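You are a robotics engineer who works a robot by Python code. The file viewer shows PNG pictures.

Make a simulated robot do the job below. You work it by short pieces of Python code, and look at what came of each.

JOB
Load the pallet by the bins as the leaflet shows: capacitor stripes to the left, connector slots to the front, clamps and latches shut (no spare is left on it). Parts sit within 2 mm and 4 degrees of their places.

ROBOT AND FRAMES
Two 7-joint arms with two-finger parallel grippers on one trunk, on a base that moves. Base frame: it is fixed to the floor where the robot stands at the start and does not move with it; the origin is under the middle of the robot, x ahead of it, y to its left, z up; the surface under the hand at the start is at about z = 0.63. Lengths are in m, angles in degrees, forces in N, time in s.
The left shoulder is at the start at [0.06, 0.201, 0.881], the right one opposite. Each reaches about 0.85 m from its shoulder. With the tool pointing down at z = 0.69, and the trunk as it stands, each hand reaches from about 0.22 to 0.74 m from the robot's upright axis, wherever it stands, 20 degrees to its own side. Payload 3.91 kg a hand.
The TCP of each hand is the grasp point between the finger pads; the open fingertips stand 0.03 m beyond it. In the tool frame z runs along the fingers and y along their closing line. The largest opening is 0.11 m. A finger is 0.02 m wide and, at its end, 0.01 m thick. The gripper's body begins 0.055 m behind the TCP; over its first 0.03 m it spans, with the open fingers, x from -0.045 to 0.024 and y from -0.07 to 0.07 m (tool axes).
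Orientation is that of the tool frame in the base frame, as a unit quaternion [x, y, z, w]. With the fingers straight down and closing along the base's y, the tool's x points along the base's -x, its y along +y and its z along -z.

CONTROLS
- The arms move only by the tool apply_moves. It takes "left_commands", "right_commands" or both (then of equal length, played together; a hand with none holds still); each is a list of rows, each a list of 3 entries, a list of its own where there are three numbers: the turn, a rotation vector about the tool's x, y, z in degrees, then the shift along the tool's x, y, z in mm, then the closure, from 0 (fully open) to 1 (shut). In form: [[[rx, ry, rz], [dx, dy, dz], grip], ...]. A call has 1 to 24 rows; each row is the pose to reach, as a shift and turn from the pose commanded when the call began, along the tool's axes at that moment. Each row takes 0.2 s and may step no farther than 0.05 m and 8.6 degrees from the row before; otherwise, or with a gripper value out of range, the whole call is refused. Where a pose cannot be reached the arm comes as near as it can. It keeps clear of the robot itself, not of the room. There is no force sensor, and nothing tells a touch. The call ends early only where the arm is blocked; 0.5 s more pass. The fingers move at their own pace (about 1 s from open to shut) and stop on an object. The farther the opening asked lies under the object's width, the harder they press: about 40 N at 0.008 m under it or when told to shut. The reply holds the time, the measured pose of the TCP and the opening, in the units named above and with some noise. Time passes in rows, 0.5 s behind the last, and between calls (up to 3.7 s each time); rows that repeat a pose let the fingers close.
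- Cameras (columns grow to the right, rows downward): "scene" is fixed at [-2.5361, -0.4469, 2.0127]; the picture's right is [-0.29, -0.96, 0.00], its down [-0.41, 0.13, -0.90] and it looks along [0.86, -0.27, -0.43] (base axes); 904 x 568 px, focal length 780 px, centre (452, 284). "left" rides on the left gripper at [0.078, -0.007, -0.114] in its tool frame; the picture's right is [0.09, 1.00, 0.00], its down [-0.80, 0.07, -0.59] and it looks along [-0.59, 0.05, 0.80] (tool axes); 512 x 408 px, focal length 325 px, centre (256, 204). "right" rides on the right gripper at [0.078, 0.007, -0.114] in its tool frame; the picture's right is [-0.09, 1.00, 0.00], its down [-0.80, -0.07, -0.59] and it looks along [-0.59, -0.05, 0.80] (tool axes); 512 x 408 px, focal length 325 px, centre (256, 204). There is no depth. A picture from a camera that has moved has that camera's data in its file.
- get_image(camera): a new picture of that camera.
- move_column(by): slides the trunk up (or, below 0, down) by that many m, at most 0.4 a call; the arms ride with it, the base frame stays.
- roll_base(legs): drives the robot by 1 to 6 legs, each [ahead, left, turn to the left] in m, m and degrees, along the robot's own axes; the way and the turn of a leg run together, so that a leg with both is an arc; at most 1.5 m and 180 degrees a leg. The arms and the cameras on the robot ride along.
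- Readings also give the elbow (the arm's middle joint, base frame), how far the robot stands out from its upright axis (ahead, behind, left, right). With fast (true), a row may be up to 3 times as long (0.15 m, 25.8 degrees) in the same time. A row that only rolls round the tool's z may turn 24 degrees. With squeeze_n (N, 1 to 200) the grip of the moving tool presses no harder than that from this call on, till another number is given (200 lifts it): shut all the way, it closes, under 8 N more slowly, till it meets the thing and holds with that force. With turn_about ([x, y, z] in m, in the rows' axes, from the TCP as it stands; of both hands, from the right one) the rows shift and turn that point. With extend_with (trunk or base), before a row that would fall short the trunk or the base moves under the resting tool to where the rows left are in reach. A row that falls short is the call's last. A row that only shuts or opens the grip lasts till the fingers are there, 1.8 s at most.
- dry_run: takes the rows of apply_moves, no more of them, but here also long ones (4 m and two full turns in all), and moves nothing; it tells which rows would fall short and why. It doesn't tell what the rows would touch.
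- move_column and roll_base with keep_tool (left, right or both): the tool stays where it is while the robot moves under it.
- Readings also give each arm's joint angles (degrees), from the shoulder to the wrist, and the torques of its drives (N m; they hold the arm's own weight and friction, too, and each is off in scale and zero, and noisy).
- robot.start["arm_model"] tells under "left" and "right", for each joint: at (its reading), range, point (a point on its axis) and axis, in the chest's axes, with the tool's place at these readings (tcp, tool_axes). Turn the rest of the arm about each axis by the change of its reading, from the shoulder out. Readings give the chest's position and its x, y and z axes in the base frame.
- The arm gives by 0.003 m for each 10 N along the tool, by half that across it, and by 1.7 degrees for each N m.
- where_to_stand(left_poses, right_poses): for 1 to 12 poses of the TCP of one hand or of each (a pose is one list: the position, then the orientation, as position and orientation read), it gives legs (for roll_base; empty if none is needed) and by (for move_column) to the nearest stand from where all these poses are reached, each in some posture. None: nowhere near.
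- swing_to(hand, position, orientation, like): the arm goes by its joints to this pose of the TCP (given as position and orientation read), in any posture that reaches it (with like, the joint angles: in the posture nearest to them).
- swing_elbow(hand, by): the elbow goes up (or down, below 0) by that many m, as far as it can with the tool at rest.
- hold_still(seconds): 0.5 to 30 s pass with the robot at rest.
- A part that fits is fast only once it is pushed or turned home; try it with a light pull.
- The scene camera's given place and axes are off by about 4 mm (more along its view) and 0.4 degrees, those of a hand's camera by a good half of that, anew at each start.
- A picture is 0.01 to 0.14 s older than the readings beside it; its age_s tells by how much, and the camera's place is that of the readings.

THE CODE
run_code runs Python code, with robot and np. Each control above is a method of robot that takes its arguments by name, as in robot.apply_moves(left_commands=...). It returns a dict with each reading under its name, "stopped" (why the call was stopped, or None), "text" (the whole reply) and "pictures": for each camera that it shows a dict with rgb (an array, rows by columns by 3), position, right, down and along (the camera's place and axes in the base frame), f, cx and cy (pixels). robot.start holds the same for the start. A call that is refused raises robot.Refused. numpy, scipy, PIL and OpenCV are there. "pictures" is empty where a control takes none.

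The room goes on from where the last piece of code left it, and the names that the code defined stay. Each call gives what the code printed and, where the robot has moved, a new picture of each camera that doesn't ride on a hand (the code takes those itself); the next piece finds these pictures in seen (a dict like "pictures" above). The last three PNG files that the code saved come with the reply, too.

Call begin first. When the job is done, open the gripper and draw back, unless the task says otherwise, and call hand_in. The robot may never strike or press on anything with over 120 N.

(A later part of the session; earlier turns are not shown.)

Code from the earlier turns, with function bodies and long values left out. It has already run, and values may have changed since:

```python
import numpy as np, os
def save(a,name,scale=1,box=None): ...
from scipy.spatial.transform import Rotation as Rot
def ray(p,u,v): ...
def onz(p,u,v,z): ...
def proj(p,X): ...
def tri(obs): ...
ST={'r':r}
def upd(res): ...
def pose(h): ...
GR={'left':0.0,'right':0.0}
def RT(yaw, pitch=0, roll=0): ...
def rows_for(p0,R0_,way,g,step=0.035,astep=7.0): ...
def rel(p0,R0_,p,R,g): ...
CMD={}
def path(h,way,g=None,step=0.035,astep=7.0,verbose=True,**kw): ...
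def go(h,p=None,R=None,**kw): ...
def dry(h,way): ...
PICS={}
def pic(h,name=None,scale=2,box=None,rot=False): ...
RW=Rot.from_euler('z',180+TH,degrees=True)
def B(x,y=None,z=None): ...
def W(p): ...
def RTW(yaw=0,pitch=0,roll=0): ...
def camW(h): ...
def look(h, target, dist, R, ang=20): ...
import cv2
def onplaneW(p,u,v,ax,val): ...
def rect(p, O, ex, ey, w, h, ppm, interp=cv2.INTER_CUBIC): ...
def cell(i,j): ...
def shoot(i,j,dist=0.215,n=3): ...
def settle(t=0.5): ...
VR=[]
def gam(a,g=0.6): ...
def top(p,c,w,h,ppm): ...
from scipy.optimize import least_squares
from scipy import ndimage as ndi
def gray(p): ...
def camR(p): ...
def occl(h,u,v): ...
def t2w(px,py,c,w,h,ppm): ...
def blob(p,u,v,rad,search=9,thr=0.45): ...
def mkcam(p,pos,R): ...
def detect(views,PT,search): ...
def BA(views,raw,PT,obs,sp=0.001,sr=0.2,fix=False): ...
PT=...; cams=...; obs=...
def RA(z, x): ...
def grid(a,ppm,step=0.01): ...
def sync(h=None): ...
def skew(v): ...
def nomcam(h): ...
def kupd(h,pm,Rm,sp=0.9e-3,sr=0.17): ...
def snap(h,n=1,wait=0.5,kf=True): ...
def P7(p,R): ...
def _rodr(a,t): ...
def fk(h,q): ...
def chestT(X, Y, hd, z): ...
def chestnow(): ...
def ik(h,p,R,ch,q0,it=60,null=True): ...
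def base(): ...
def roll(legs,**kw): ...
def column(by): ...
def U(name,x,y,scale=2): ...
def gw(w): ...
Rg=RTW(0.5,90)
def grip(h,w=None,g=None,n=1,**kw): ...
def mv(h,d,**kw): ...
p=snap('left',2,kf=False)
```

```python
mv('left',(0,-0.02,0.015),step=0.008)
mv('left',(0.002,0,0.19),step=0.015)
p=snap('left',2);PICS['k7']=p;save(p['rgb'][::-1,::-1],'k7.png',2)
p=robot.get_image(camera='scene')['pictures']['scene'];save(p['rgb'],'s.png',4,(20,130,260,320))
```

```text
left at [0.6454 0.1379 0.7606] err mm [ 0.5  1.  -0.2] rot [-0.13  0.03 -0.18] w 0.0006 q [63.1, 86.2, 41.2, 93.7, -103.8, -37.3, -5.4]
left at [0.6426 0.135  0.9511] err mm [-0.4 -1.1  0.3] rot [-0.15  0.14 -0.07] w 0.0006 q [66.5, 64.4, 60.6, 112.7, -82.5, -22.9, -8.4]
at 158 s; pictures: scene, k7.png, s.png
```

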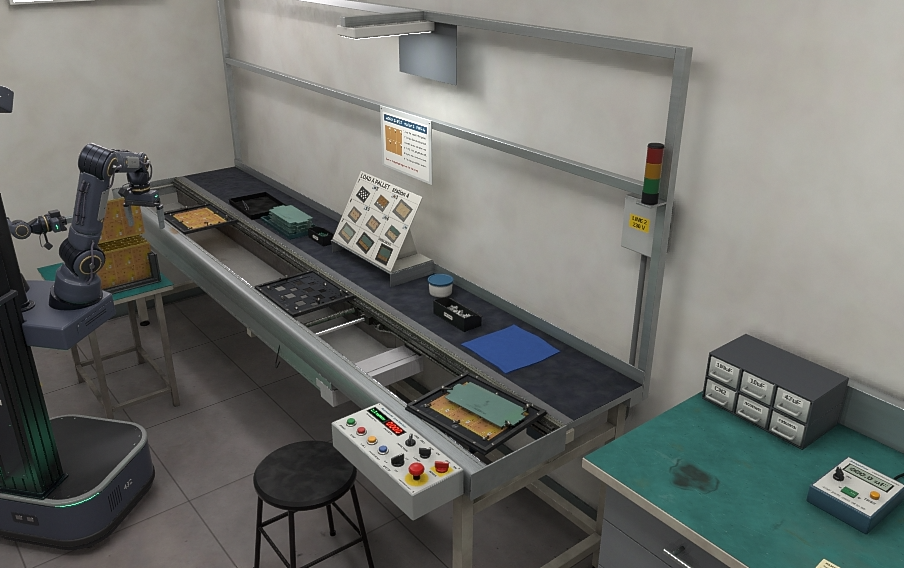

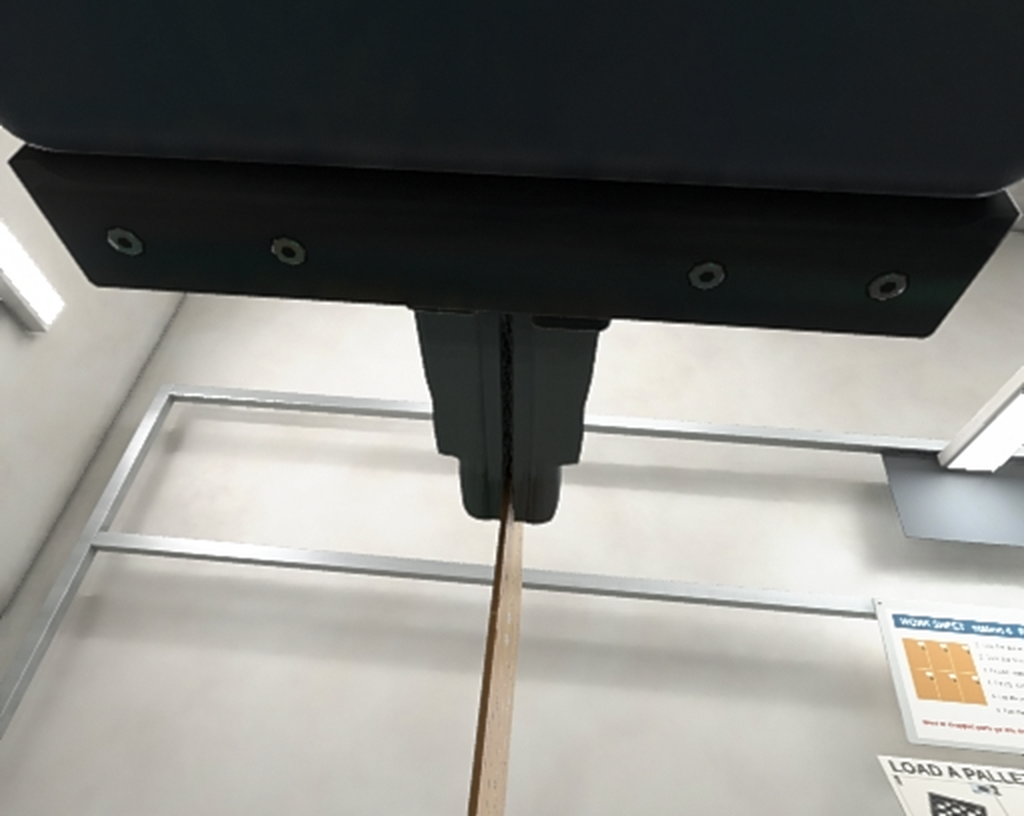

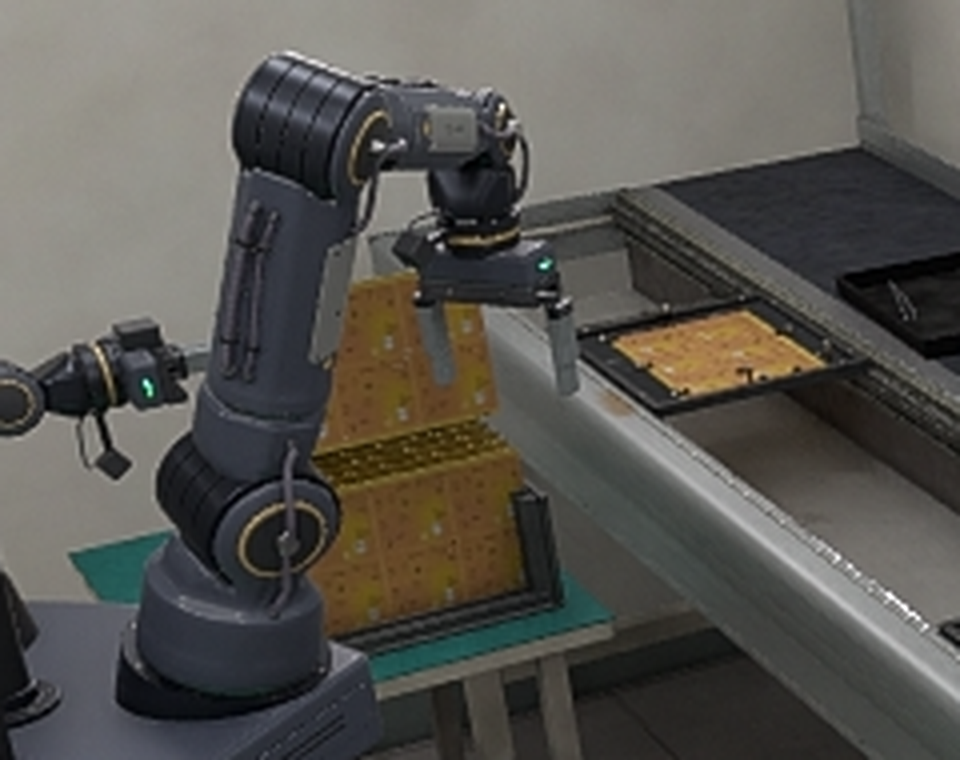

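```python
def Rlay(a,yaw=0):
    a=np.radians(a); return Rot.from_euler('z',yaw,degrees=True)*RA((np.cos(a),0,-np.sin(a)),(0,-1,0))
for st in [(0,0.22,0,1.03),(0.1,0.22,0,1.03),(0.1,0.26,0,1.03),(0.05,0.26,-15,1.03)]:
    print(st); q=[-10,30,20,90,-80,60,0]
    for pp,a in [((0.0,0.709,1.0),0),((0.01,0.709,0.82),12),((-0.01,0.709,0.80),45),((-0.02,0.709,0.80),70)]:
        q,e,mg,el=ik('left',B(pp),Rlay(a),chestT(*st),q); print('   ',np.round(q),round(e,4),round(mg),el)
way=[(B(-0.64,0.1,1.02),Rg),(B(-0.63,0.08,1.02),Rlay(0,90)),(B(-0.63,0.08,1.02),Rlay(0,60))]
dry('left',way)
```

```text
(0, 0.22, 0, 1.03)
    [ 35.  60.  49.  97.  41.  47. -35.] 0.0 55 [-0.416   0.5202  1.131 ]
    [ 28.  74.  31.  90.  39.  44. -48.] 0.0 44 [-0.377   0.5656  1.0675]
    [  7.  59.  12.  95.  29.  31. -26.] 0.0 57 [-0.2956  0.5652  1.1835]
    [-19.  56. -10.  93.  15.  32.   1.] 0.0 59 [-0.1825  0.543   1.2401]
(0.1, 0.22, 0, 1.03)
    [ 45.  56.  48.  94.  36.  61. -31.] 0.0 54 [-0.3539  0.4745  1.142 ]
    [ 38.  69.  30.  87.  31.  55. -45.] 0.0 49 [-0.3275  0.5265  1.0753]
    [ 21.  55.  15.  94.  19.  39. -28.] 0.0 58 [-0.2626  0.5353  1.1807]
    [-3. 50. -5. 97.  6. 34. -5.] 0.0 55 [-0.1642  0.5355  1.2412]
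(0.1, 0.26, 0, 1.03)
    [ 49.  52.  48. 103.  38.  60. -36.] 0.0 49 [-0.3631  0.4913  1.1579]
    [ 42.  67.  30.  96.  32.  51. -49.] 0.0 51 [-0.3425  0.5501  1.0839]
    [ 23.  51.  16. 104.  22.  34. -32.] 0.0 48 [-0.2733  0.5607  1.1926]
    [ -4.  46.  -6. 106.   9.  29.  -8.] 0.0 46 [-0.1651  0.5613  1.257 ]
(0.05, 0.26, -15, 1.03)
    [ 63.  41.  46. 115.  51.  59. -50.] 0.0 37 [-0.3674  0.5364  1.2028]
    [ 56.  61.  30. 108.  43.  46. -62.] 0.0 44 [-0.3621  0.6042  1.1012]
    [ 37.  45.  17. 115.  33.  26. -42.] 0.0 37 [-0.2897  0.6082  1.2077]
    [  1.  39. -11. 116.  19.  21. -13.] 0.0 36 [-0.1661  0.5995  1.2748]
every row is in reach
at 158 s; pictures: scene
```

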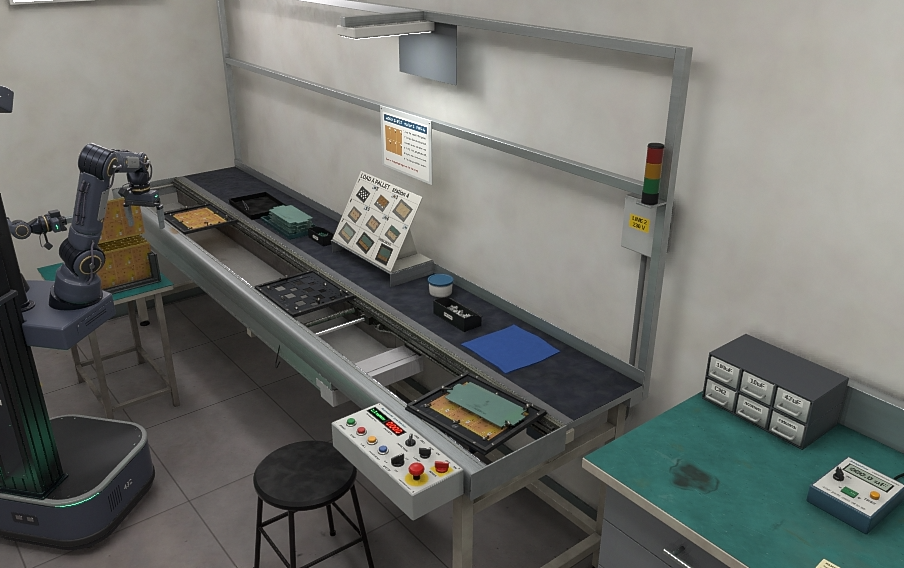

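```python
path('left',[(B(-0.64,0.1,1.02),Rg),(B(-0.63,0.08,1.02),Rlay(0,90))],step=0.02,astep=5)
b=base(); 
roll([[0,0,-b[2]]])
b=base(); roll([[0.22-b[1],-(0.06-b[0]),0]])
print(W(CMD['left'][0]),W(CMD['right'][0]),ST['r']['left_joint angles'],ST['r']['left_width'])
```

```text
left at [0.6142 0.1564 1.0191] err mm [-1.6  1.  -0.9] rot [-0.25  0.03  0.2 ] w 0.0006 q [77.4, 69.3, 83.2, 120.7, -46.7, -4.0, 46.4]
base [-0.1484 -0.1985 -0.4   ] None
base [ 0.0583  0.2215 -0.3   ] None
[-0.1289  0.7399  1.0185] [0.3096 0.576  1.0508] [77.5, 69.5, 83.3, 120.6, -46.8, -3.9, 46.3] 0.0006
at 170 s; pictures: scene
```

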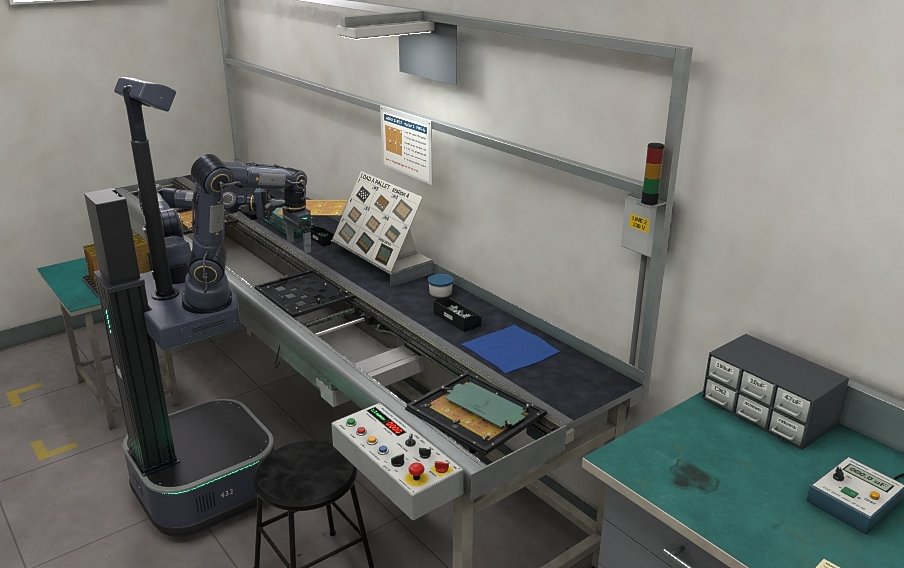

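```python
go('right',B(0.36,0.62,1.12),RTW(0,0))
way=[(B(-0.13,0.71,1.02),Rlay(10,40)),(B(-0.05,0.709,0.98),Rlay(10,0)),(B(0.0,0.709,0.92),Rlay(10,0))]
dry('left',way)
path('left',way,step=0.015,astep=4)
```

```text
right at [-0.1101 -0.7081  1.1203] err mm [-1.1  0.5  0.3] rot [ 0.03 -0.16 -0.05] w 0.1099 q [30.1, 6.0, 35.2, 89.4, -23.3, 87.8, 6.1]
every row is in reach
left at [ 0.2572 -0.6601  0.9195] err mm [-1.5  0.  -0.5] rot [ 0.07 -0.21  0.07] w 0.0006 q [56.7, 94.5, 86.4, 96.1, -40.6, 54.2, 19.7]
at 175 s; pictures: scene
```

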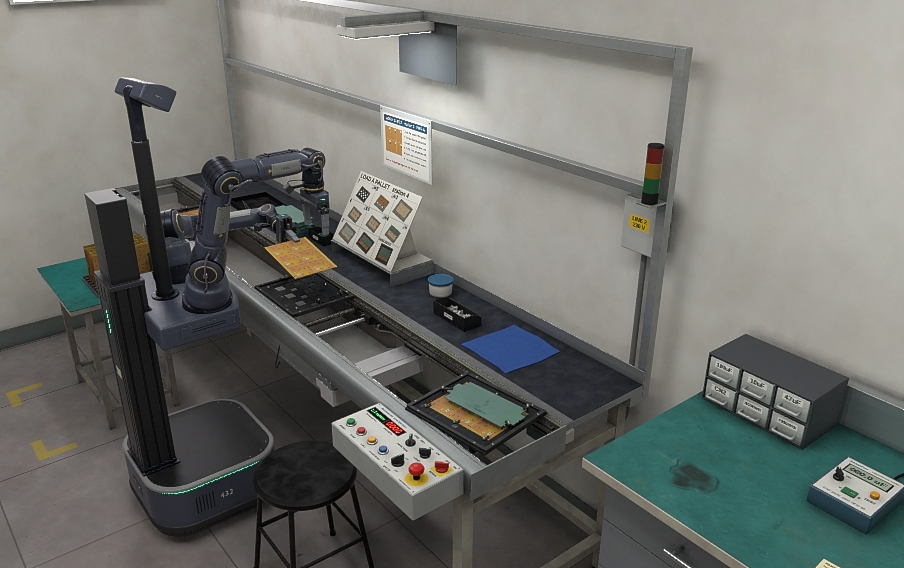

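```python
print(W(ST['r']['left_elbow']))
res=upd(robot.swing_elbow(hand='left',by=0.2)); print(W(res['left_elbow']),res['left_joint angles'],res['stopped'])
for i in range(3):
    mv('left',(0,0,-0.012),verbose=False); snap('left')
print(W(CMD['left'][0]))
R=RTW(0,-15); go('right',look('right',B(0.13,0.675,0.85),0.33,R,20),R)
p=snap('right',2);PICS['m1']=p;save(p['rgb'][::-1,::-1],'m1.png',2)
R=RTW(60,5); go('right',look('right',B(0.17,0.675,0.83),0.33,R,20),R)
p=snap('right',2);PICS['m2']=p;save(p['rgb'][::-1,::-1],'m2.png',2)
```

```text
[-0.3949  0.4666  0.9064]
[-0.3834  0.4978  1.1048] [42.9, 62.1, 47.6, 96.1, 23.9, 48.4, -28.9] None
[0.0014 0.7084 0.8838]
right at [ 0.1258 -0.6933  1.0486] err mm [0.8 1.  0.2] rot [ 0.02  0.17 -0.17] w 0.1099 q [-2.1, 42.8, 37.3, 71.2, -31.1, 98.3, 41.7]
right at [ 0.035  -0.6901  1.0216] err mm [-0.7 -0.4 -0.7] rot [ 0.13 -0.07  0.22] w 0.1099 q [26.6, 25.5, 54.3, 100.3, -37.4, 73.4, -21.3]
at 186 s; pictures: scene, m1.png, m2.png
```

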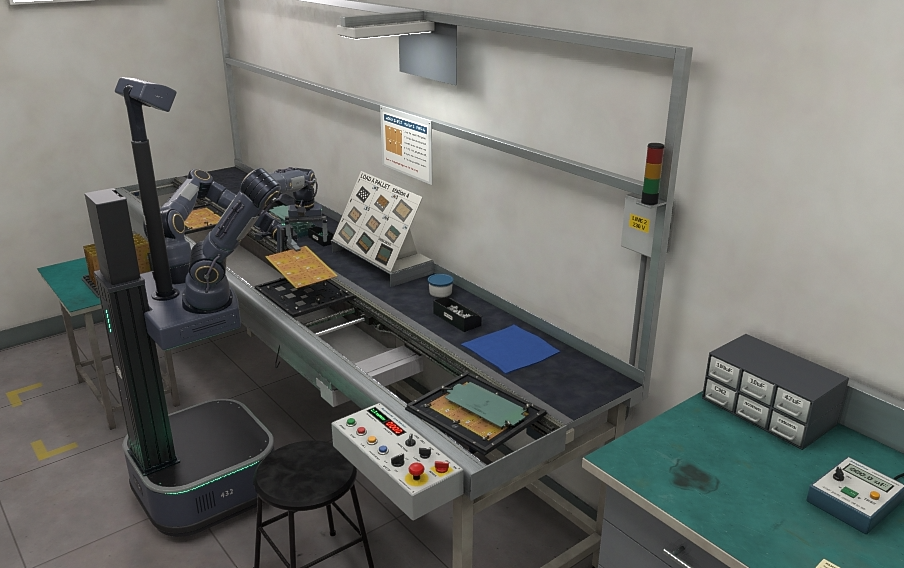

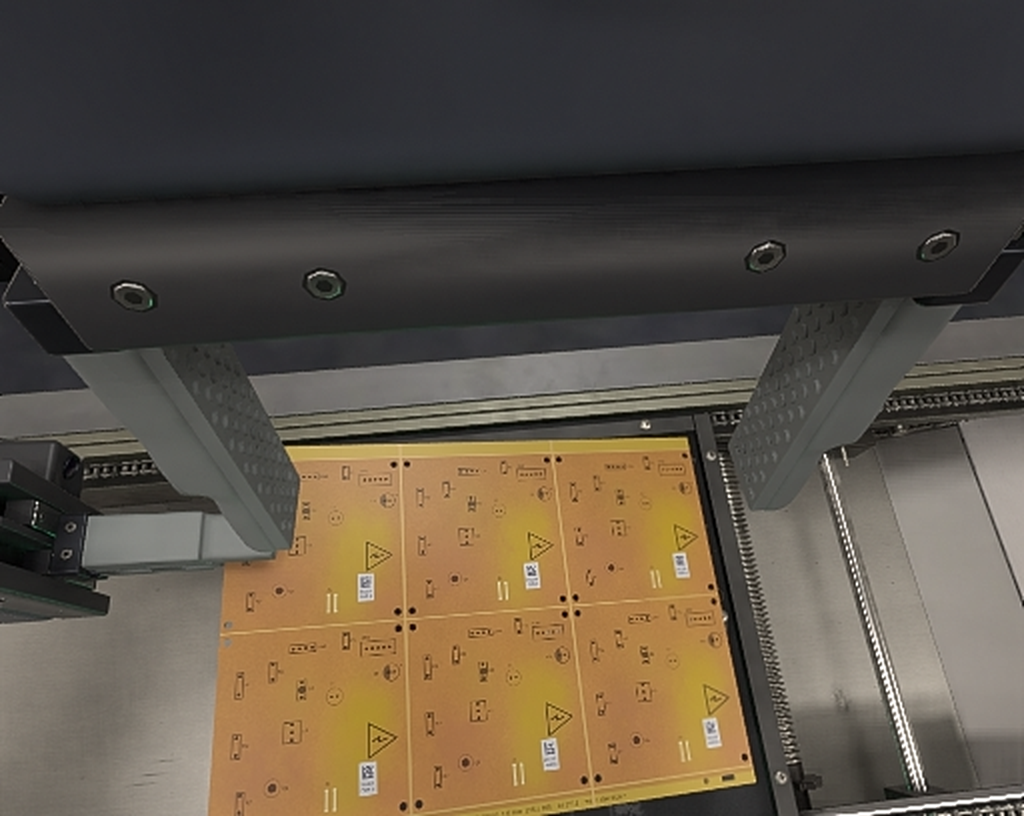

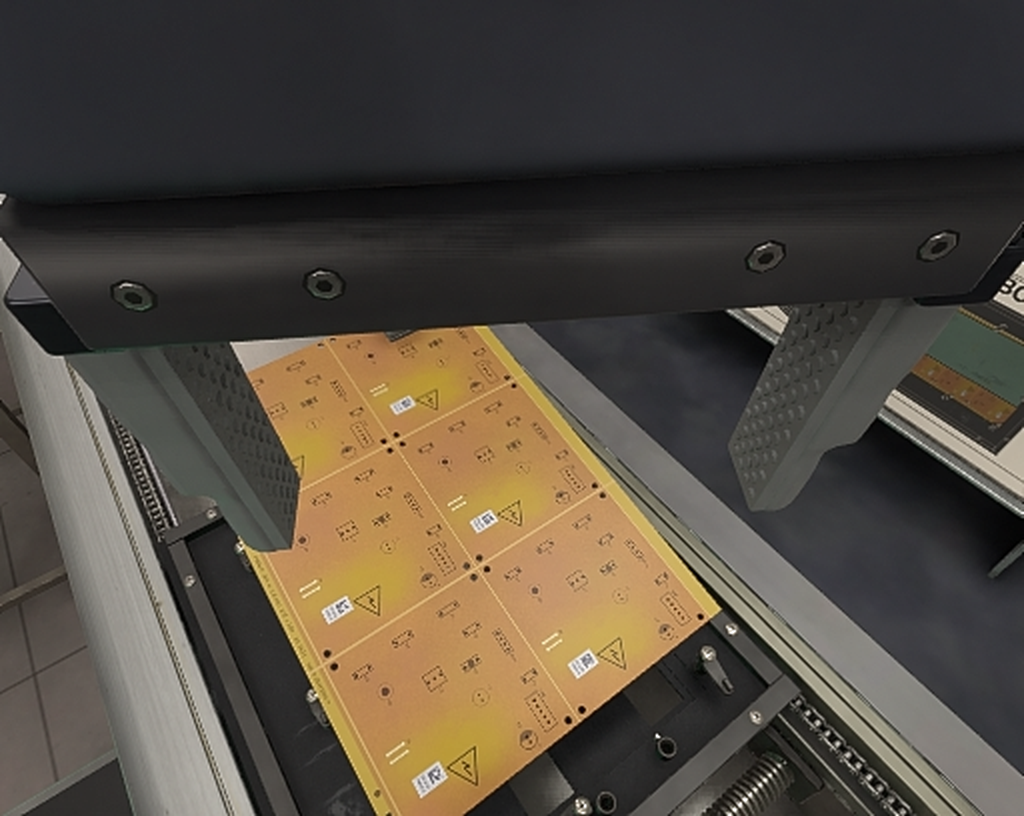

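```python
CR=cams
def occmask(p):
    # image mask of free view (255), by hand; assumes open fingers
    if p['h']=='right':
        poly=[(0,0),(1024,0),(1024,310),(960,320),(870,450),(790,520),(745,520),(720,450),(785,315),(245,355),(310,475),(300,560),(240,560),(170,500),(50,370),(0,360)]
    else:
        poly=[(0,0),(1024,0),(1024,360),(950,370),(850,495),(780,552),(730,552),(720,470),(790,340),(255,305),(320,440),(298,512),(245,512),(180,445),(80,300),(0,300)]
    m=np.full((408,512),255,np.uint8); cv2.fillPoly(m,[np.array([(512-x/2,408-y/2) for x,y in poly],np.int32)],0); return m
def topm(p,c,w,h,ppm):
    q=dict(p);q['rgb']=np.dstack([occmask(p)]*3); return top(q,c,w,h,ppm)[...,0]>250
def zscan(cs,c,w,zs,ppm=4000):
    out=[]
    for z in zs:
        ims=[]
        for p in cs:
            cc=[c[0],c[1],z]
            if topm(p,cc,w,w,ppm).mean()<0.99: continue
            g=top(p,cc,w,w,ppm).astype(float).mean(2); g=ndi.gaussian_filter(g,1.5)-ndi.gaussian_filter(g,10); ims.append((g-g.mean())/g.std())
        out.append(np.mean(np.mean(ims,0)**2) if len(ims)>1 else 0)
    i=int(np.argmax(out)); return round(zs[i],4),round(out[i],2),len(ims)
zs=np.arange(0.752,0.772,0.00025)
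for n,c,w in [('3',(0.009,0.722),0.014),('scuff',(0.193,0.574),0.016),('scuff2',(0.102,0.585),0.012),('scuff3',(0.02,0.67),0.008)]:
    print(n,zscan(CR,c,w,zs))
def mosaic(cs,c,w,h,ppm):
    acc=0;ws=0
    for p in cs:
        m=topm(p,c,w,h,ppm)[...,None]*1.0/np.linalg.norm(p['position']-B(c))**4
        acc=acc+top(p,c,w,h,ppm)*m;ws=ws+m
    return acc/(ws+1e-9)
a=mosaic(CR,[0.135,0.67,0.761],0.29,0.23,5000); save(grid(np.clip((a-15)*4,0,255),5000),'t0.png')
```

```text
3 (np.float64(0.7612), np.float64(0.91), 2)
scuff (np.float64(0.761), np.float64(0.99), 5)
scuff2 (np.float64(0.7607), np.float64(0.98), 5)
scuff3 (np.float64(0.7607), np.float64(0.84), 5)
at 186 s; pictures: t0.png
```

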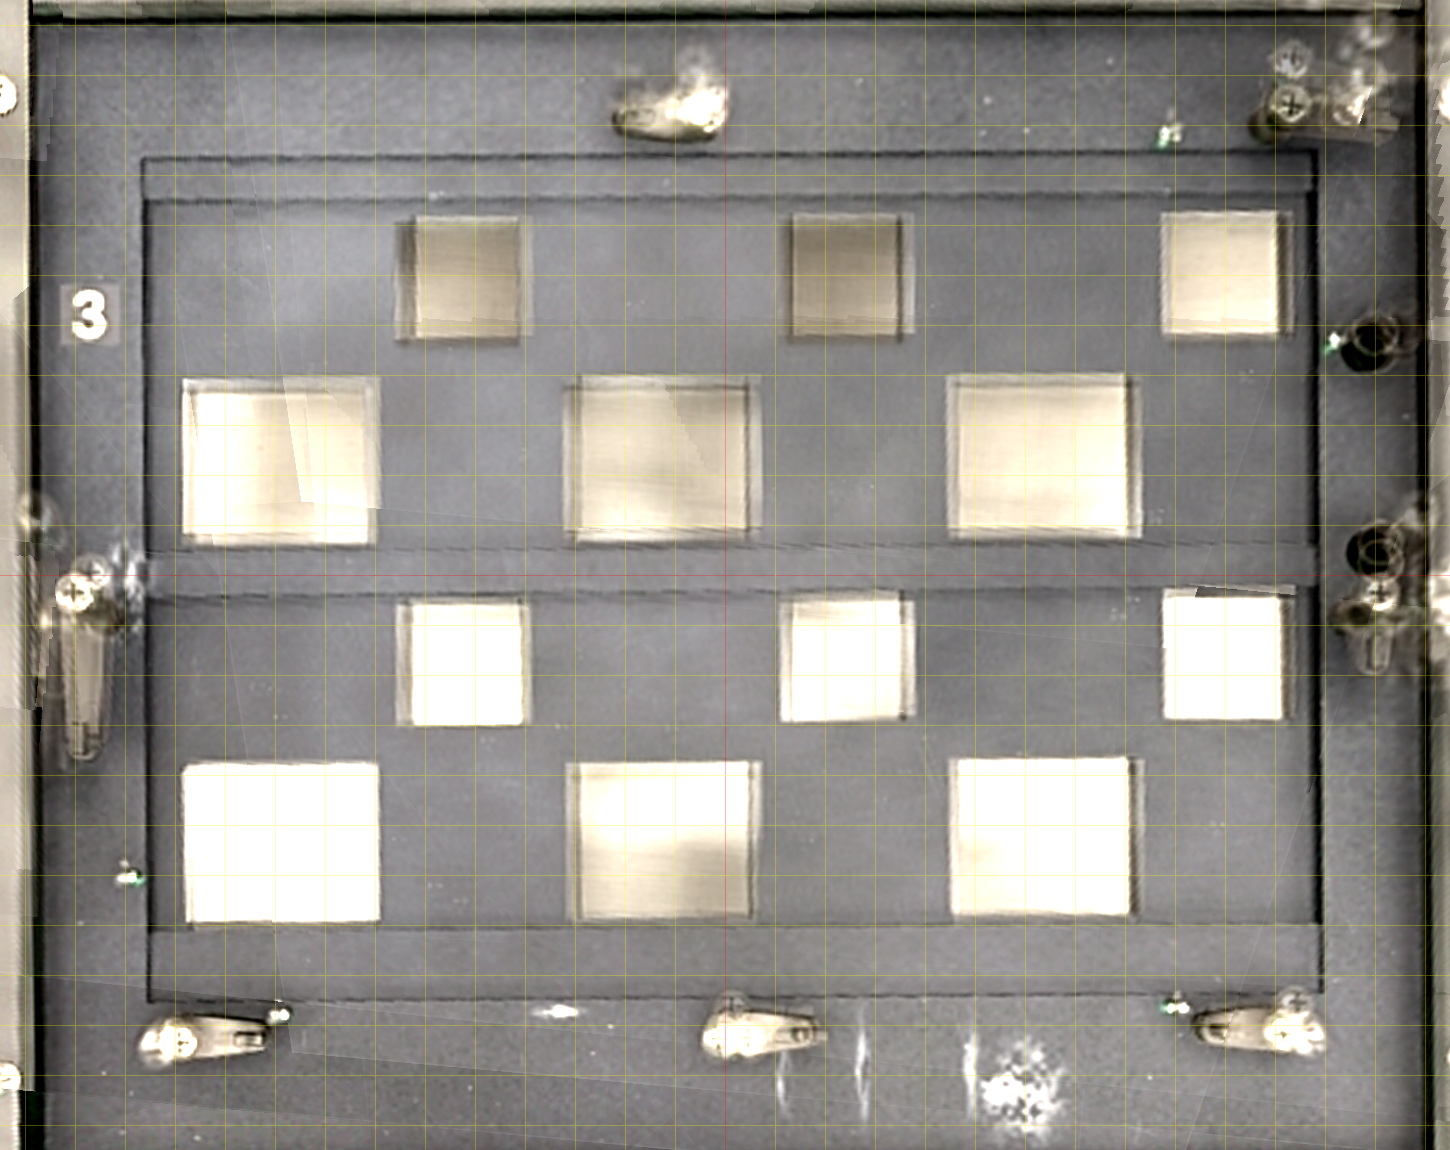

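```python
VP=[PICS['m1'],PICS['m2']]
for (x,y,dist,yaw,pit,rol) in [(0.19,0.64,0.25,30,-10,0),(0.19,0.70,0.25,0,-18,0),(0.09,0.69,0.27,0,-18,0),(0.08,0.62,0.27,0,-10,0),(0.14,0.66,0.36,0,10,0),(0.14,0.66,0.36,-40,-5,0),(0.16,0.66,0.36,90,0,0)]:
    R=RTW(yaw,pit,rol); tp=look('right',B(x,y,0.86),dist,R,20); print(W(tp))
    go('right',tp,R,verbose=False); VP.append(snap('right',2,1.0))
tL,RL=CMD['left']
ex,ey=RL.apply([0,0,1]),RL.apply([-1,0,0]); O0=tL+ex*(0.009+0.1155)+ey*(0.045-0.083)-RL.apply([0,0.0008,0])
ims=[rect(p,O0,ex,ey,0.26,0.19,2000) for p in VP]
save(np.vstack([np.hstack(ims[i:i+3]) for i in (0,3,6)]),'m.png')
```

```text
[0.1893 0.6553 0.9804]
[0.197  0.7302 0.9773]
[0.097  0.7195 0.9973]
[0.087  0.6301 1.0001]
[0.147  0.5766 1.073 ]
[0.129  0.636  1.0874]
[0.2051 0.667  1.0843]
at 206 s; pictures: scene, m.png
```

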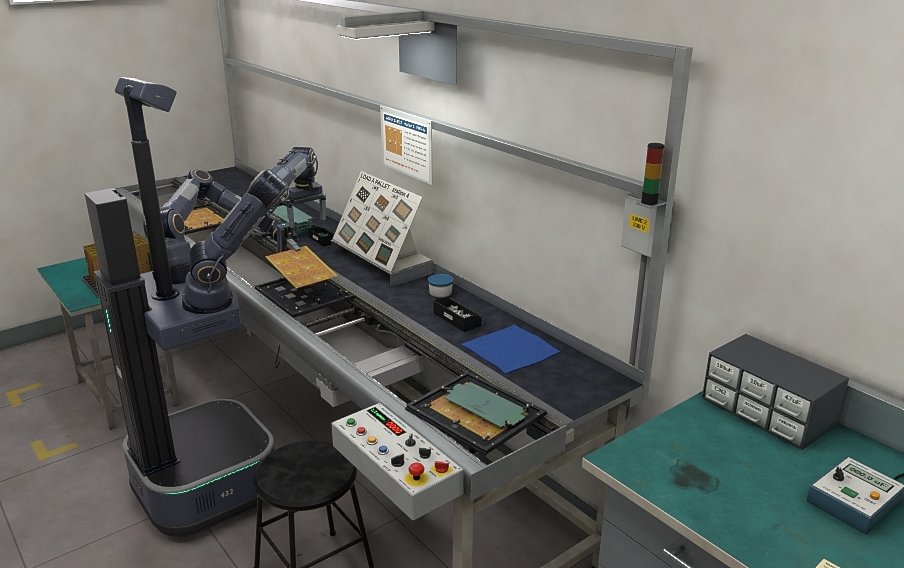

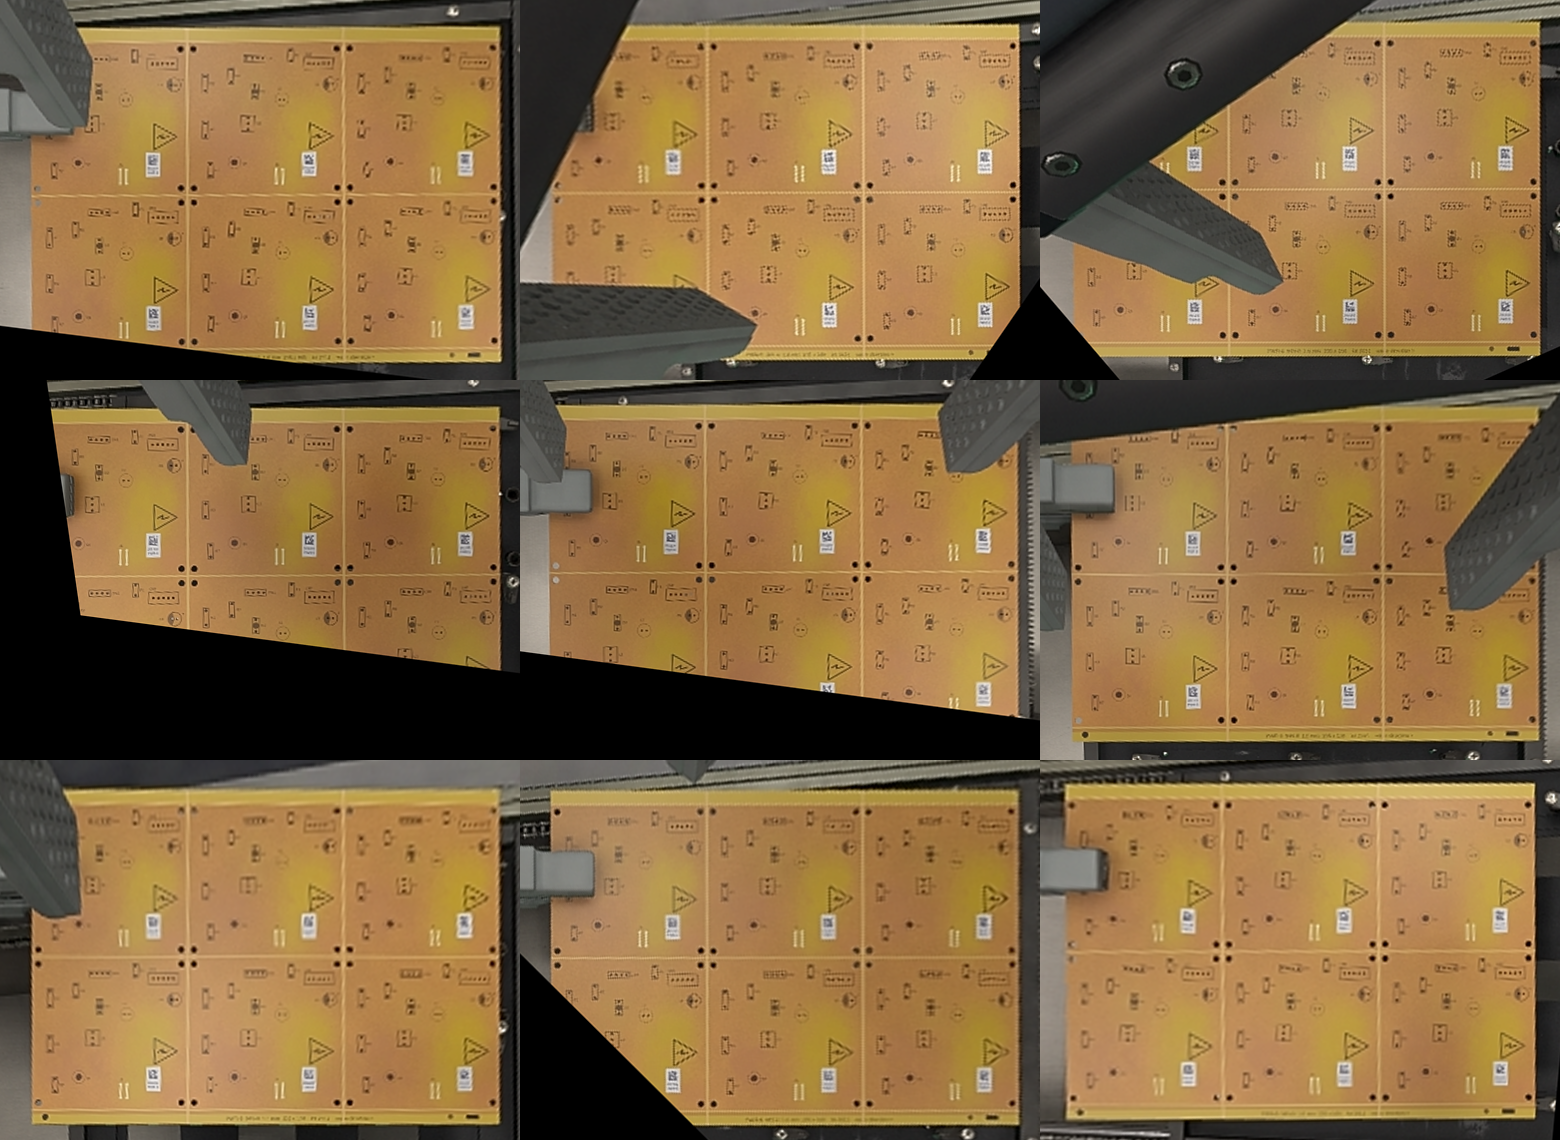

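```python
TPPM=4000; TW,THh=0.25,0.19
def hp(rgb,ppm=TPPM):
    g=np.log(np.asarray(rgb,float)[...,:2].mean(2)+10); s=ppm/4000
    return (ndi.gaussian_filter(g,1.6*s)-ndi.gaussian_filter(g,8*s)).astype(np.float32)
def prect(p,F,w=TW,h=THh,ppm=TPPM,c=(0,0)):
    O,R=F; return rect(p,O+R.apply([c[0],c[1],0]),R.apply([1,0,0]),R.apply([0,1,0]),w,h,ppm)
def pmask(p,F,**kw):
    a=prect(p,F,**kw).astype(float)
    m=(a[...,0]>1.22*a[...,2]+6)
    m=ndi.binary_closing(np.pad(m,20),iterations=14)[20:-20,20:-20]
    q=dict(p);q['rgb']=np.full((408,512,3),255,np.uint8)
    return m&(prect(q,F,**kw)[...,0]>250)
def mkpatches(T,M,half=22):
    gx=cv2.Sobel(T,cv2.CV_32F,1,0);gy=cv2.Sobel(T,cv2.CV_32F,0,1)
    k=2*half+1; a,b,c=[cv2.blur(x,(k,k)) for x in (gx*gx,gx*gy,gy*gy)]
    lam=(a+c)/2-np.sqrt(((a-c)/2)**2+b*b); lam=ndi.gaussian_filter(lam,4)*ndi.binary_erosion(M,iterations=half+1,structure=np.ones((3,3)))
    out=[];l=lam.copy()
    while True:
        y,x=np.unravel_index(np.argmax(l),l.shape)
        if l[y,x]<0.03*lam.max(): break
        out.append((x,y)); cv2.circle(l,(int(x),int(y)),34,0,-1)
    return out
def projv(p,X):
    d=np.asarray(X)-p['position'];a=d@p['along']
    return np.stack([p['cx']+p['f']*(d@p['right'])/a,p['cy']+p['f']*(d@p['down'])/a],-1)
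def match(p,F,T,patches,search=20,half=22,thr=0.6):
    I=hp(prect(p,F));M=pmask(p,F);O,R=F;H,Wd=T.shape;A=[];Bv=[]
    Ip=np.pad(I,search);Mp=np.pad(M,search)
    for x,y in patches:
        if M[y-half:y+half+1,x-half:x+half+1].mean()<0.8: continue
        r=cv2.matchTemplate(Ip[y-half:y+half+1+2*search,x-half:x+half+1+2*search],T[y-half:y+half+1,x-half:x+half+1],cv2.TM_CCOEFF_NORMED)
        j,i=np.unravel_index(np.argmax(r),r.shape)
        if r[j,i]<thr or i in(0,2*search) or j in(0,2*search): continue
        if Mp[y-half+j:y+half+1+j,x-half+i:x+half+1+i].mean()<0.97: continue
        dx=i-search+0.5*(r[j,i-1]-r[j,i+1])/(r[j,i-1]-2*r[j,i]+r[j,i+1]); dy=j-search+0.5*(r[j-1,i]-r[j+1,i])/(r[j-1,i]-2*r[j,i]+r[j+1,i])
        A.append([(x-Wd/2)/TPPM,-(y-H/2)/TPPM,0]); Bv.append([(x+dx-Wd/2)/TPPM,-(y+dy-H/2)/TPPM,0])
    if not A: return np.zeros((0,3)),np.zeros((0,2))
    return np.array(A),projv(p,O+R.apply(np.array(Bv)))
def pert(F,x,local=False):
    if local: return F[0]+F[1].apply(x[:3])*1e-3,F[1]*Rot.from_rotvec(x[3:6],degrees=True)
    return F[0]+x[:3]*1e-3,Rot.from_rotvec(x[3:6],degrees=True)*F[1]
def comp(A,Bb): return A[0]+A[1].apply(Bb[0]),A[1]*Bb[1]
def inv(A): return -A[1].inv().apply(A[0]),A[1].inv()
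def pnp(p,F,A,uv,sp=3,sr=1):
    X=F[0]+F[1].apply(A); C=(np.array(p['position']),camR(p))
    def f(x): return np.r_[((projv(mkcam(p,*pert(C,x)),X)-uv)/0.25).ravel(),x[:3]/sp,x[3:]/sr]
    s=least_squares(f,np.zeros(6),loss='cauchy',f_scale=2 if sp<4 else 6); s=least_squares(f,s.x,loss='cauchy',f_scale=1.5)
    q=mkcam(p,*pert(C,s.x)); e=np.linalg.norm(projv(q,X)-uv,axis=1); q['e']=e
    return q
FP=(O0,Rot.from_matrix(np.array([ex,ey,np.cross(ex,ey)]).T))
T=hp(prect(VP[7],FP));TM=pmask(VP[7],FP);patches=mkpatches(T,TM);print(len(patches))
cs=list(VP)
for it in range(3):
    MS=[]
    for i in range(len(cs)):
        A,uv=match(cs[i],FP,T,patches,24 if it==0 else 6); cs[i]=pnp(cs[i],FP,A,uv,5 if it==0 else 3); MS.append((A,uv))
    print([(len(c['e']),round(float(np.median(c['e'])),2)) for c in cs])
    acc=0;ws=0;accm=0
    for c in cs:
        m=cv2.GaussianBlur(ndi.binary_erosion(pmask(c,FP),iterations=2)*1.0,(0,0),2)**3/np.linalg.norm(c['position']-FP[0])**4
        acc=acc+prect(c,FP)*m[...,None];ws=ws+m
    TRGB=acc/(ws[...,None]+1e-9); TM=ws>3; TRGB[~TM]=np.median(TRGB[TM],0); T=hp(TRGB); patches=mkpatches(T,TM)
save(TRGB*TM[...,None],'t0.png')
```

```text
116
[(103, 0.11), (86, 0.11), (72, 0.13), (57, 0.17), (70, 0.12), (89, 0.08), (104, 0.09), (116, 0.0), (98, 0.1)]
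[(158, 0.07), (135, 0.06), (114, 0.05), (99, 0.06), (122, 0.06), (146, 0.07), (166, 0.08), (162, 0.06), (172, 0.08)]
[(158, 0.07), (134, 0.06), (114, 0.05), (99, 0.07), (126, 0.06), (143, 0.07), (166, 0.08), (164, 0.07), (173, 0.08)]
at 206 s; pictures: t0.png
```

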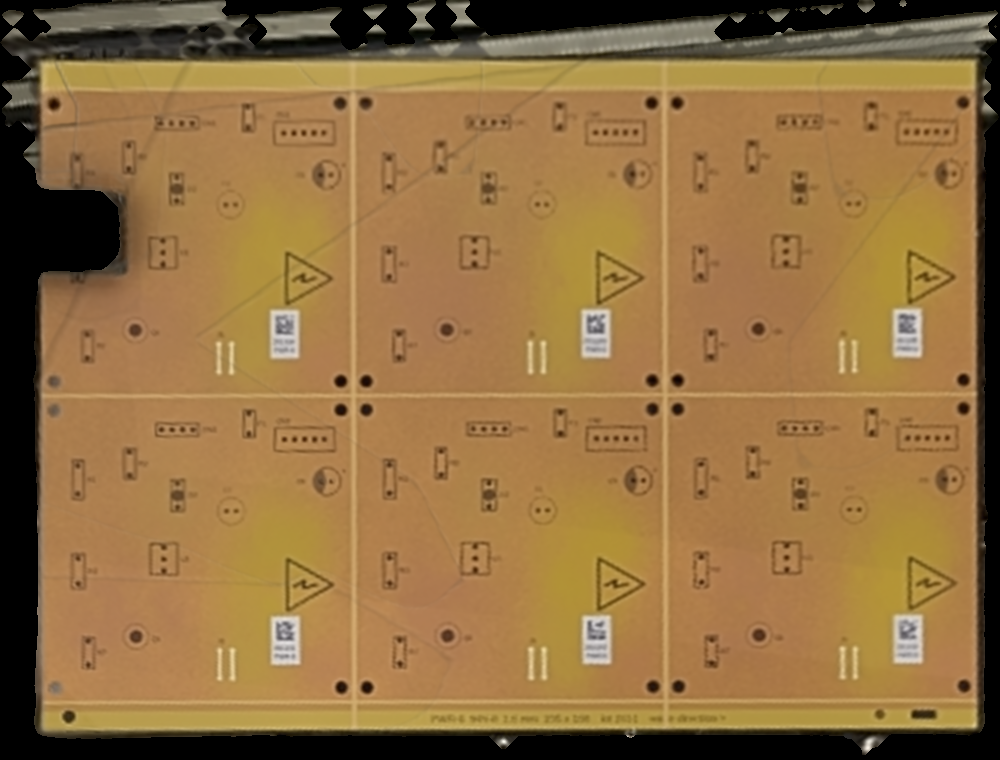

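```python
RECT=np.zeros_like(TM);RECT[60:731,42:978]=True
TM&=RECT; TM[170:290,:145]=False; patches=mkpatches(T,TM)
MS=[match(c,FP,T,patches,6) for c in cs]
SCR={k:v for k,v in PT.items() if k[0] in 'scl' and k not in('sLF',)}
def screwobs(c,srch=5,pts=None):
    o=detect([c],pts or SCR,srch); return [(k,b) for _,k,b in o]
def hidden(c,X):  # behind the panel?
    O,R=FP;o=R.inv().apply(c['position']-O);x=R.inv().apply(X-O);t=o[2]/(o[2]-x[2]);y=o+(x-o)*t
    return 0<t<1 and -0.25<y[0]<0.126 and abs(y[1])<0.092
SO=[[(k,b) for k,b in screwobs(c) if not hidden(c,SCR[k])] for c in cs]; print([[k for k,b in s] for s in SO])
obs0=[[(k,b) for (j,k,b),r_ in zip(obs,res) if j==i and k in SCR and np.abs(r_).max()<0.6] for i in range(len(VR))] if False else None
n=len(VP); PCB_=B(0.1365,0.67,0.761)
def unpack(x):
    Mt=pert(nomcam('right'),x[:6]); F=pert(FP,x[6:12],True); a=x[12:17]*1e-3
    def tf(A):
        w=1+(a[3]*A[:,0]+a[4]*A[:,1])*10
        return np.c_[(A[:,0]*(1+a[0])+a[2]*A[:,1])/w,A[:,1]*(1+a[1])/w,A[:,2]]
    Rp=Rot.from_rotvec(x[20:23],degrees=True)
    S={k:PCB_+x[17:20]*1e-3+Rp.apply(v-PCB_)*(1+x[23]*1e-3) for k,v in SCR.items()}
    C=[mkcam(VP[i],*comp(pert(VP[i]['cmd'],x[24+6*i:30+6*i]),Mt)) for i in range(n)]
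    return Mt,F,tf,S,C
def f(x):
    Mt,F,tf,S,C=unpack(x);r=[]
    for i in range(n):
        A,uv=MS[i]; r.append(((projv(C[i],F[0]+F[1].apply(tf(A)))-uv)/0.2).ravel())
        for k,b in SO[i]: r.append((proj(C[i],S[k])-b)/0.3)
    r.append((x[24:].reshape(n,6)/[.5,.5,.5,.1,.1,.1]).ravel()); r.append(x[:6]/[2.5,2.5,2.5,.3,.3,.3]); r.append(x[17:24]/[3,3,3,.3,.3,.3,5])
    return np.concatenate(r)
sol=least_squares(f,np.zeros(24+6*n),loss='soft_l1');x=sol.x
Mt,F,tf,S,C=unpack(x)
print('mount',x[:6],'\npanel',x[6:12],'\naff',x[12:17],'\npallet',W(x[17:20]),W(x[20:23]),x[23]);print(np.round(x[24:].reshape(n,6),2))
print('sd',np.sqrt(np.diag(np.linalg.inv(sol.jac.T@sol.jac)))[:24])
print([[ (k,np.round(proj(C[i],S[k])-b,1).tolist()) for k,b in SO[i]] for i in range(n)])
```

```text
[['sRB', 'sRF'], ['sBR', 'sRB', 'lBR'], ['lR'], ['sBR', 'sRB'], ['sBR'], ['sRF', 'cFM', 'cFR', 'cFL'], ['sRB', 'cFR'], ['sRF'], ['sBR', 'lBR']]
mount [ 1.7439  2.3464 -0.5177 -0.1501 -0.0411  0.0608] 
panel [-2.1437  1.5004 -0.8825  0.1064  0.104  -0.0127] 
aff [ 7.3281  7.0247  0.2202 -0.6351  0.3486] 
pallet [-1.7869 -1.6288 -1.5561] [ 0.0329 -0.0656 -0.0111] 7.337464700341768
[[ 0.74  0.37 -0.14 -0.03 -0.03 -0.06]
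 [-0.15  0.42 -0.14  0.05  0.07  0.1 ]
 [ 0.13  0.45 -0.13  0.01  0.02  0.23]
 [ 0.17 -0.2  -0.03 -0.04 -0.03 -0.03]
 [-0.43 -0.02  0.71 -0.03 -0.05 -0.01]
 [-0.4  -0.03  0.15  0.02  0.04 -0.02]
 [-0.23 -0.18  0.06  0.12  0.06  0.  ]
 [ 0.04 -0.29 -0.29 -0.06  0.01 -0.01]
 [ 0.24 -0.47  0.11 -0.04 -0.08 -0.1 ]]
sd [0.563  0.4996 1.4339 0.0744 0.0708 0.1346 0.4334 0.4171 1.1188 0.0746 0.079  0.1325 2.9236 2.9261 0.2209 0.205  0.2298 0.5053 0.4816 1.2894 0.1583
 0.2292 0.1389 3.0857]
[[('sRB', [-0.1, 0.2]), ('sRF', [0.0, 0.1])], [('sBR', [0.0, 0.1]), ('sRB', [-0.0, 0.0]), ('lBR', [0.1, -0.4])], [('lR', [0.1, 0.1])], [('sBR', [-0.1, 0.1]), ('sRB', [-0.2, -0.1])], [('sBR', [0.0, -0.1])], [('sRF', [0.0, -0.0]), ('cFM', [-0.1, 0.2]), ('cFR', [-0.0, -0.0]), ('cFL', [0.1, -0.1])], [('sRB', [0.0, -0.1]), ('cFR', [-0.0, 0.0])], [('sRF', [0.0, 0.0])], [('sBR', [0.0, 0.1]), ('lBR', [0.1, 0.1])]]
at 206 s; pictures: none, as the robot has not moved
```

```python
def subshift(T,x,y,x2,y2,half=100,s=6):
    r=cv2.matchTemplate(T[y2-half-s:y2+half+1+s,x2-half-s:x2+half+1+s],T[y-half:y+half+1,x-half:x+half+1],cv2.TM_CCOEFF_NORMED)
    j,i=np.unravel_index(np.argmax(r),r.shape)
    return x2+i-s+0.5*(r[j,i-1]-r[j,i+1])/(r[j,i-1]-2*r[j,i]+r[j,i+1]),y2+j-s+0.5*(r[j-1,i]-r[j+1,i])/(r[j-1,i]-2*r[j,i]+r[j+1,i])
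cen=np.array([subshift(T,540,540,540+312*i,540-306*j) for j in (0,1) for i in (-1,0,1)])
Aw=tf(np.c_[(cen[:,0]-500)/4000,-(cen[:,1]-380)/4000,np.zeros(6)]); print(Aw*1000); print(np.diff(Aw[:3,:2],axis=0)*1000,np.diff(Aw[3:,:2],axis=0)*1000,(Aw[3:,:2]-Aw[:3,:2])*1000)
sc_=((235/3)/(np.mean([Aw[2,0]-Aw[0,0],Aw[5,0]-Aw[3,0]])*500)+77/np.mean((Aw[3:,1]-Aw[:3,1])*1000))/2; print(sc_)
save(TRGB,'t1.png',4,(400,690,760,745))
```

```text
[[-68.3437 -40.4464   0.    ]
 [ 10.0663 -40.2883   0.    ]
 [ 88.5404 -40.1258   0.    ]
 [-68.4837  36.6495   0.    ]
 [  9.9009  36.8273   0.    ]
 [ 88.3614  36.994    0.    ]]
[[78.41    0.1581]
 [78.4741  0.1625]] [[78.3846  0.1778]
 [78.4605  0.1668]] [[-0.14   77.0959]
 [-0.1654 77.1156]
 [-0.179  77.1198]]
0.9986529825094428
at 206 s; pictures: t1.png
```

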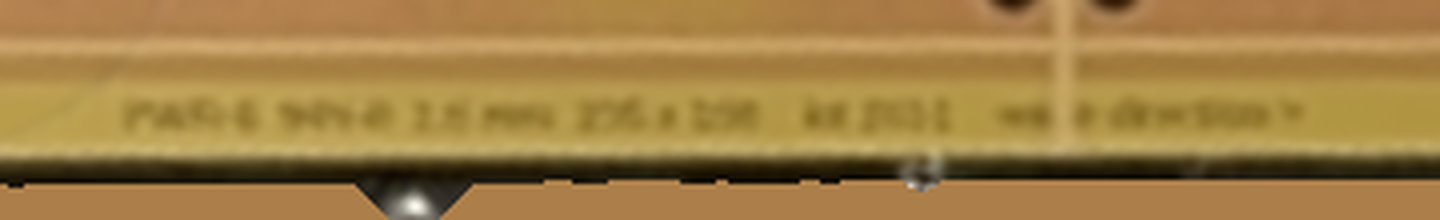

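```python
cenA=np.c_[(cen[:,0]-500)/4000,-(cen[:,1]-380)/4000,np.zeros(6)]
def f2(x):
    A_=unpack(x)[2](cenA)*1000
    return np.r_[f(x),(np.linalg.norm(A_[2]-A_[0])/2-235/3)/0.01,(np.linalg.norm(A_[4]-A_[1])-77)/0.02]
sol=least_squares(f2,x,loss='soft_l1');x=sol.x; Mt,F,tf,S,C=unpack(x)
print('mount',x[:6],'pallet',W(x[17:20]),W(x[20:23]),x[23])
MOUNT={'right':Mt,'left':nomcam('left')}
Aw=tf(cenA); yaw=np.arctan2(*(Aw[2]-Aw[0]+Aw[5]-Aw[3])[1::-1])
c0=tf(np.array([[(509.5-500)/4000,-(395.5-380)/4000,0]]))[0]
FPn=(F[0]+F[1].apply(c0),F[1]*Rot.from_euler('z',yaw))
def build(cs_,Fr,ppm=TPPM,w=TW,h=THh):
    acc=0;ws=0
    for c in cs_:
        m=cv2.GaussianBlur(ndi.binary_erosion(pmask(c,Fr)&topfree(c,Fr),iterations=4)*1.0,(0,0),3)**4/np.linalg.norm(c['position']-Fr[0])**4
        acc=acc+prect(c,Fr)*m[...,None];ws=ws+m
    return acc/(ws[...,None]+1e-12),ws>1
def topfree(p,Fr,**kw):
    q=dict(p);q['rgb']=np.dstack([occmask(p)]*3); return prect(q,Fr,**kw)[...,0]>250
TRGB,TM=build(C,FPn)
RECT=np.zeros_like(TM);RECT[380-336:380+336,500-470:500+470]=True
TM&=RECT;TM[150:280,:140]=False
TRGB[~TM]=np.median(TRGB[TM],0);T=hp(TRGB);patches=mkpatches(T,TM);print(len(patches))
SCRW=dict(S); Rp=Rot.from_rotvec(x[20:23],degrees=True)
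PT2={k:PCB_+x[17:20]*1e-3+Rp.apply(v-PCB_)*(1+x[23]*1e-3) for k,v in PT.items()}
PAL=(PCB_+x[17:20]*1e-3,Rot.from_euler('z',0.42+x[22],degrees=True)*RW)   # recess centre at rim level
print('pallet',W(PAL[0]))
PALPT={k:PAL[1].inv().apply(v-PAL[0]) for k,v in PT2.items()}
for k,v in PALPT.items(): print(k,np.round(v*1000,1))
GRASP=comp(inv(CMD['left']),FPn); print('panel in tool',GRASP[0]*1000,GRASP[1].as_matrix())
a=prect(C[7],FPn);a2=prect(C[8],FPn)
for im in (a,a2): cv2.rectangle(im,(30,44),(970,716),(255,0,0),1)
save(np.vstack([a,a2]),'t0.png')
```

```text
mount [ 1.5808  2.3288 -0.0735 -0.1498 -0.0407  0.0602] pallet [-1.7538 -1.6434 -1.4532] [ 0.0315 -0.0677 -0.0104] 5.903455088361093
160
pallet [0.1347 0.6684 0.7595]
sBL [-107.1  117.6    9.2]
sBR [104.  118.1   8.1]
sRB [143.6  91.9   8.9]
sRF [143.5 -96.7   8.8]
cB [-6.7 91.2  8.5]
lBR [108.3  90.   22.5]
lR [123.7  -9.5  22.8]
lL [-126.7   -7.5   22.2]
cFM [ -0.8 -91.5   8.6]
cFR [108.  -91.6   8.8]
pL [-120.7  -59.7    3.7]
pFR [ 87.2 -87.    4. ]
pB [87.1 86.8  3.9]
pR [120.5  45.5   3.4]
cFL [-110.8  -91.6    7.7]
pFL [-90.5 -87.2   3.3]
sLF [-150.3  -99.9    0.8]
panel in tool [ 40.4148   0.126  124.8015] [[-0.0019 -1.      0.0019]
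 [ 0.0018 -0.0019 -1.    ]
 [ 1.     -0.0019  0.0018]]
at 206 s; pictures: t0.png
```

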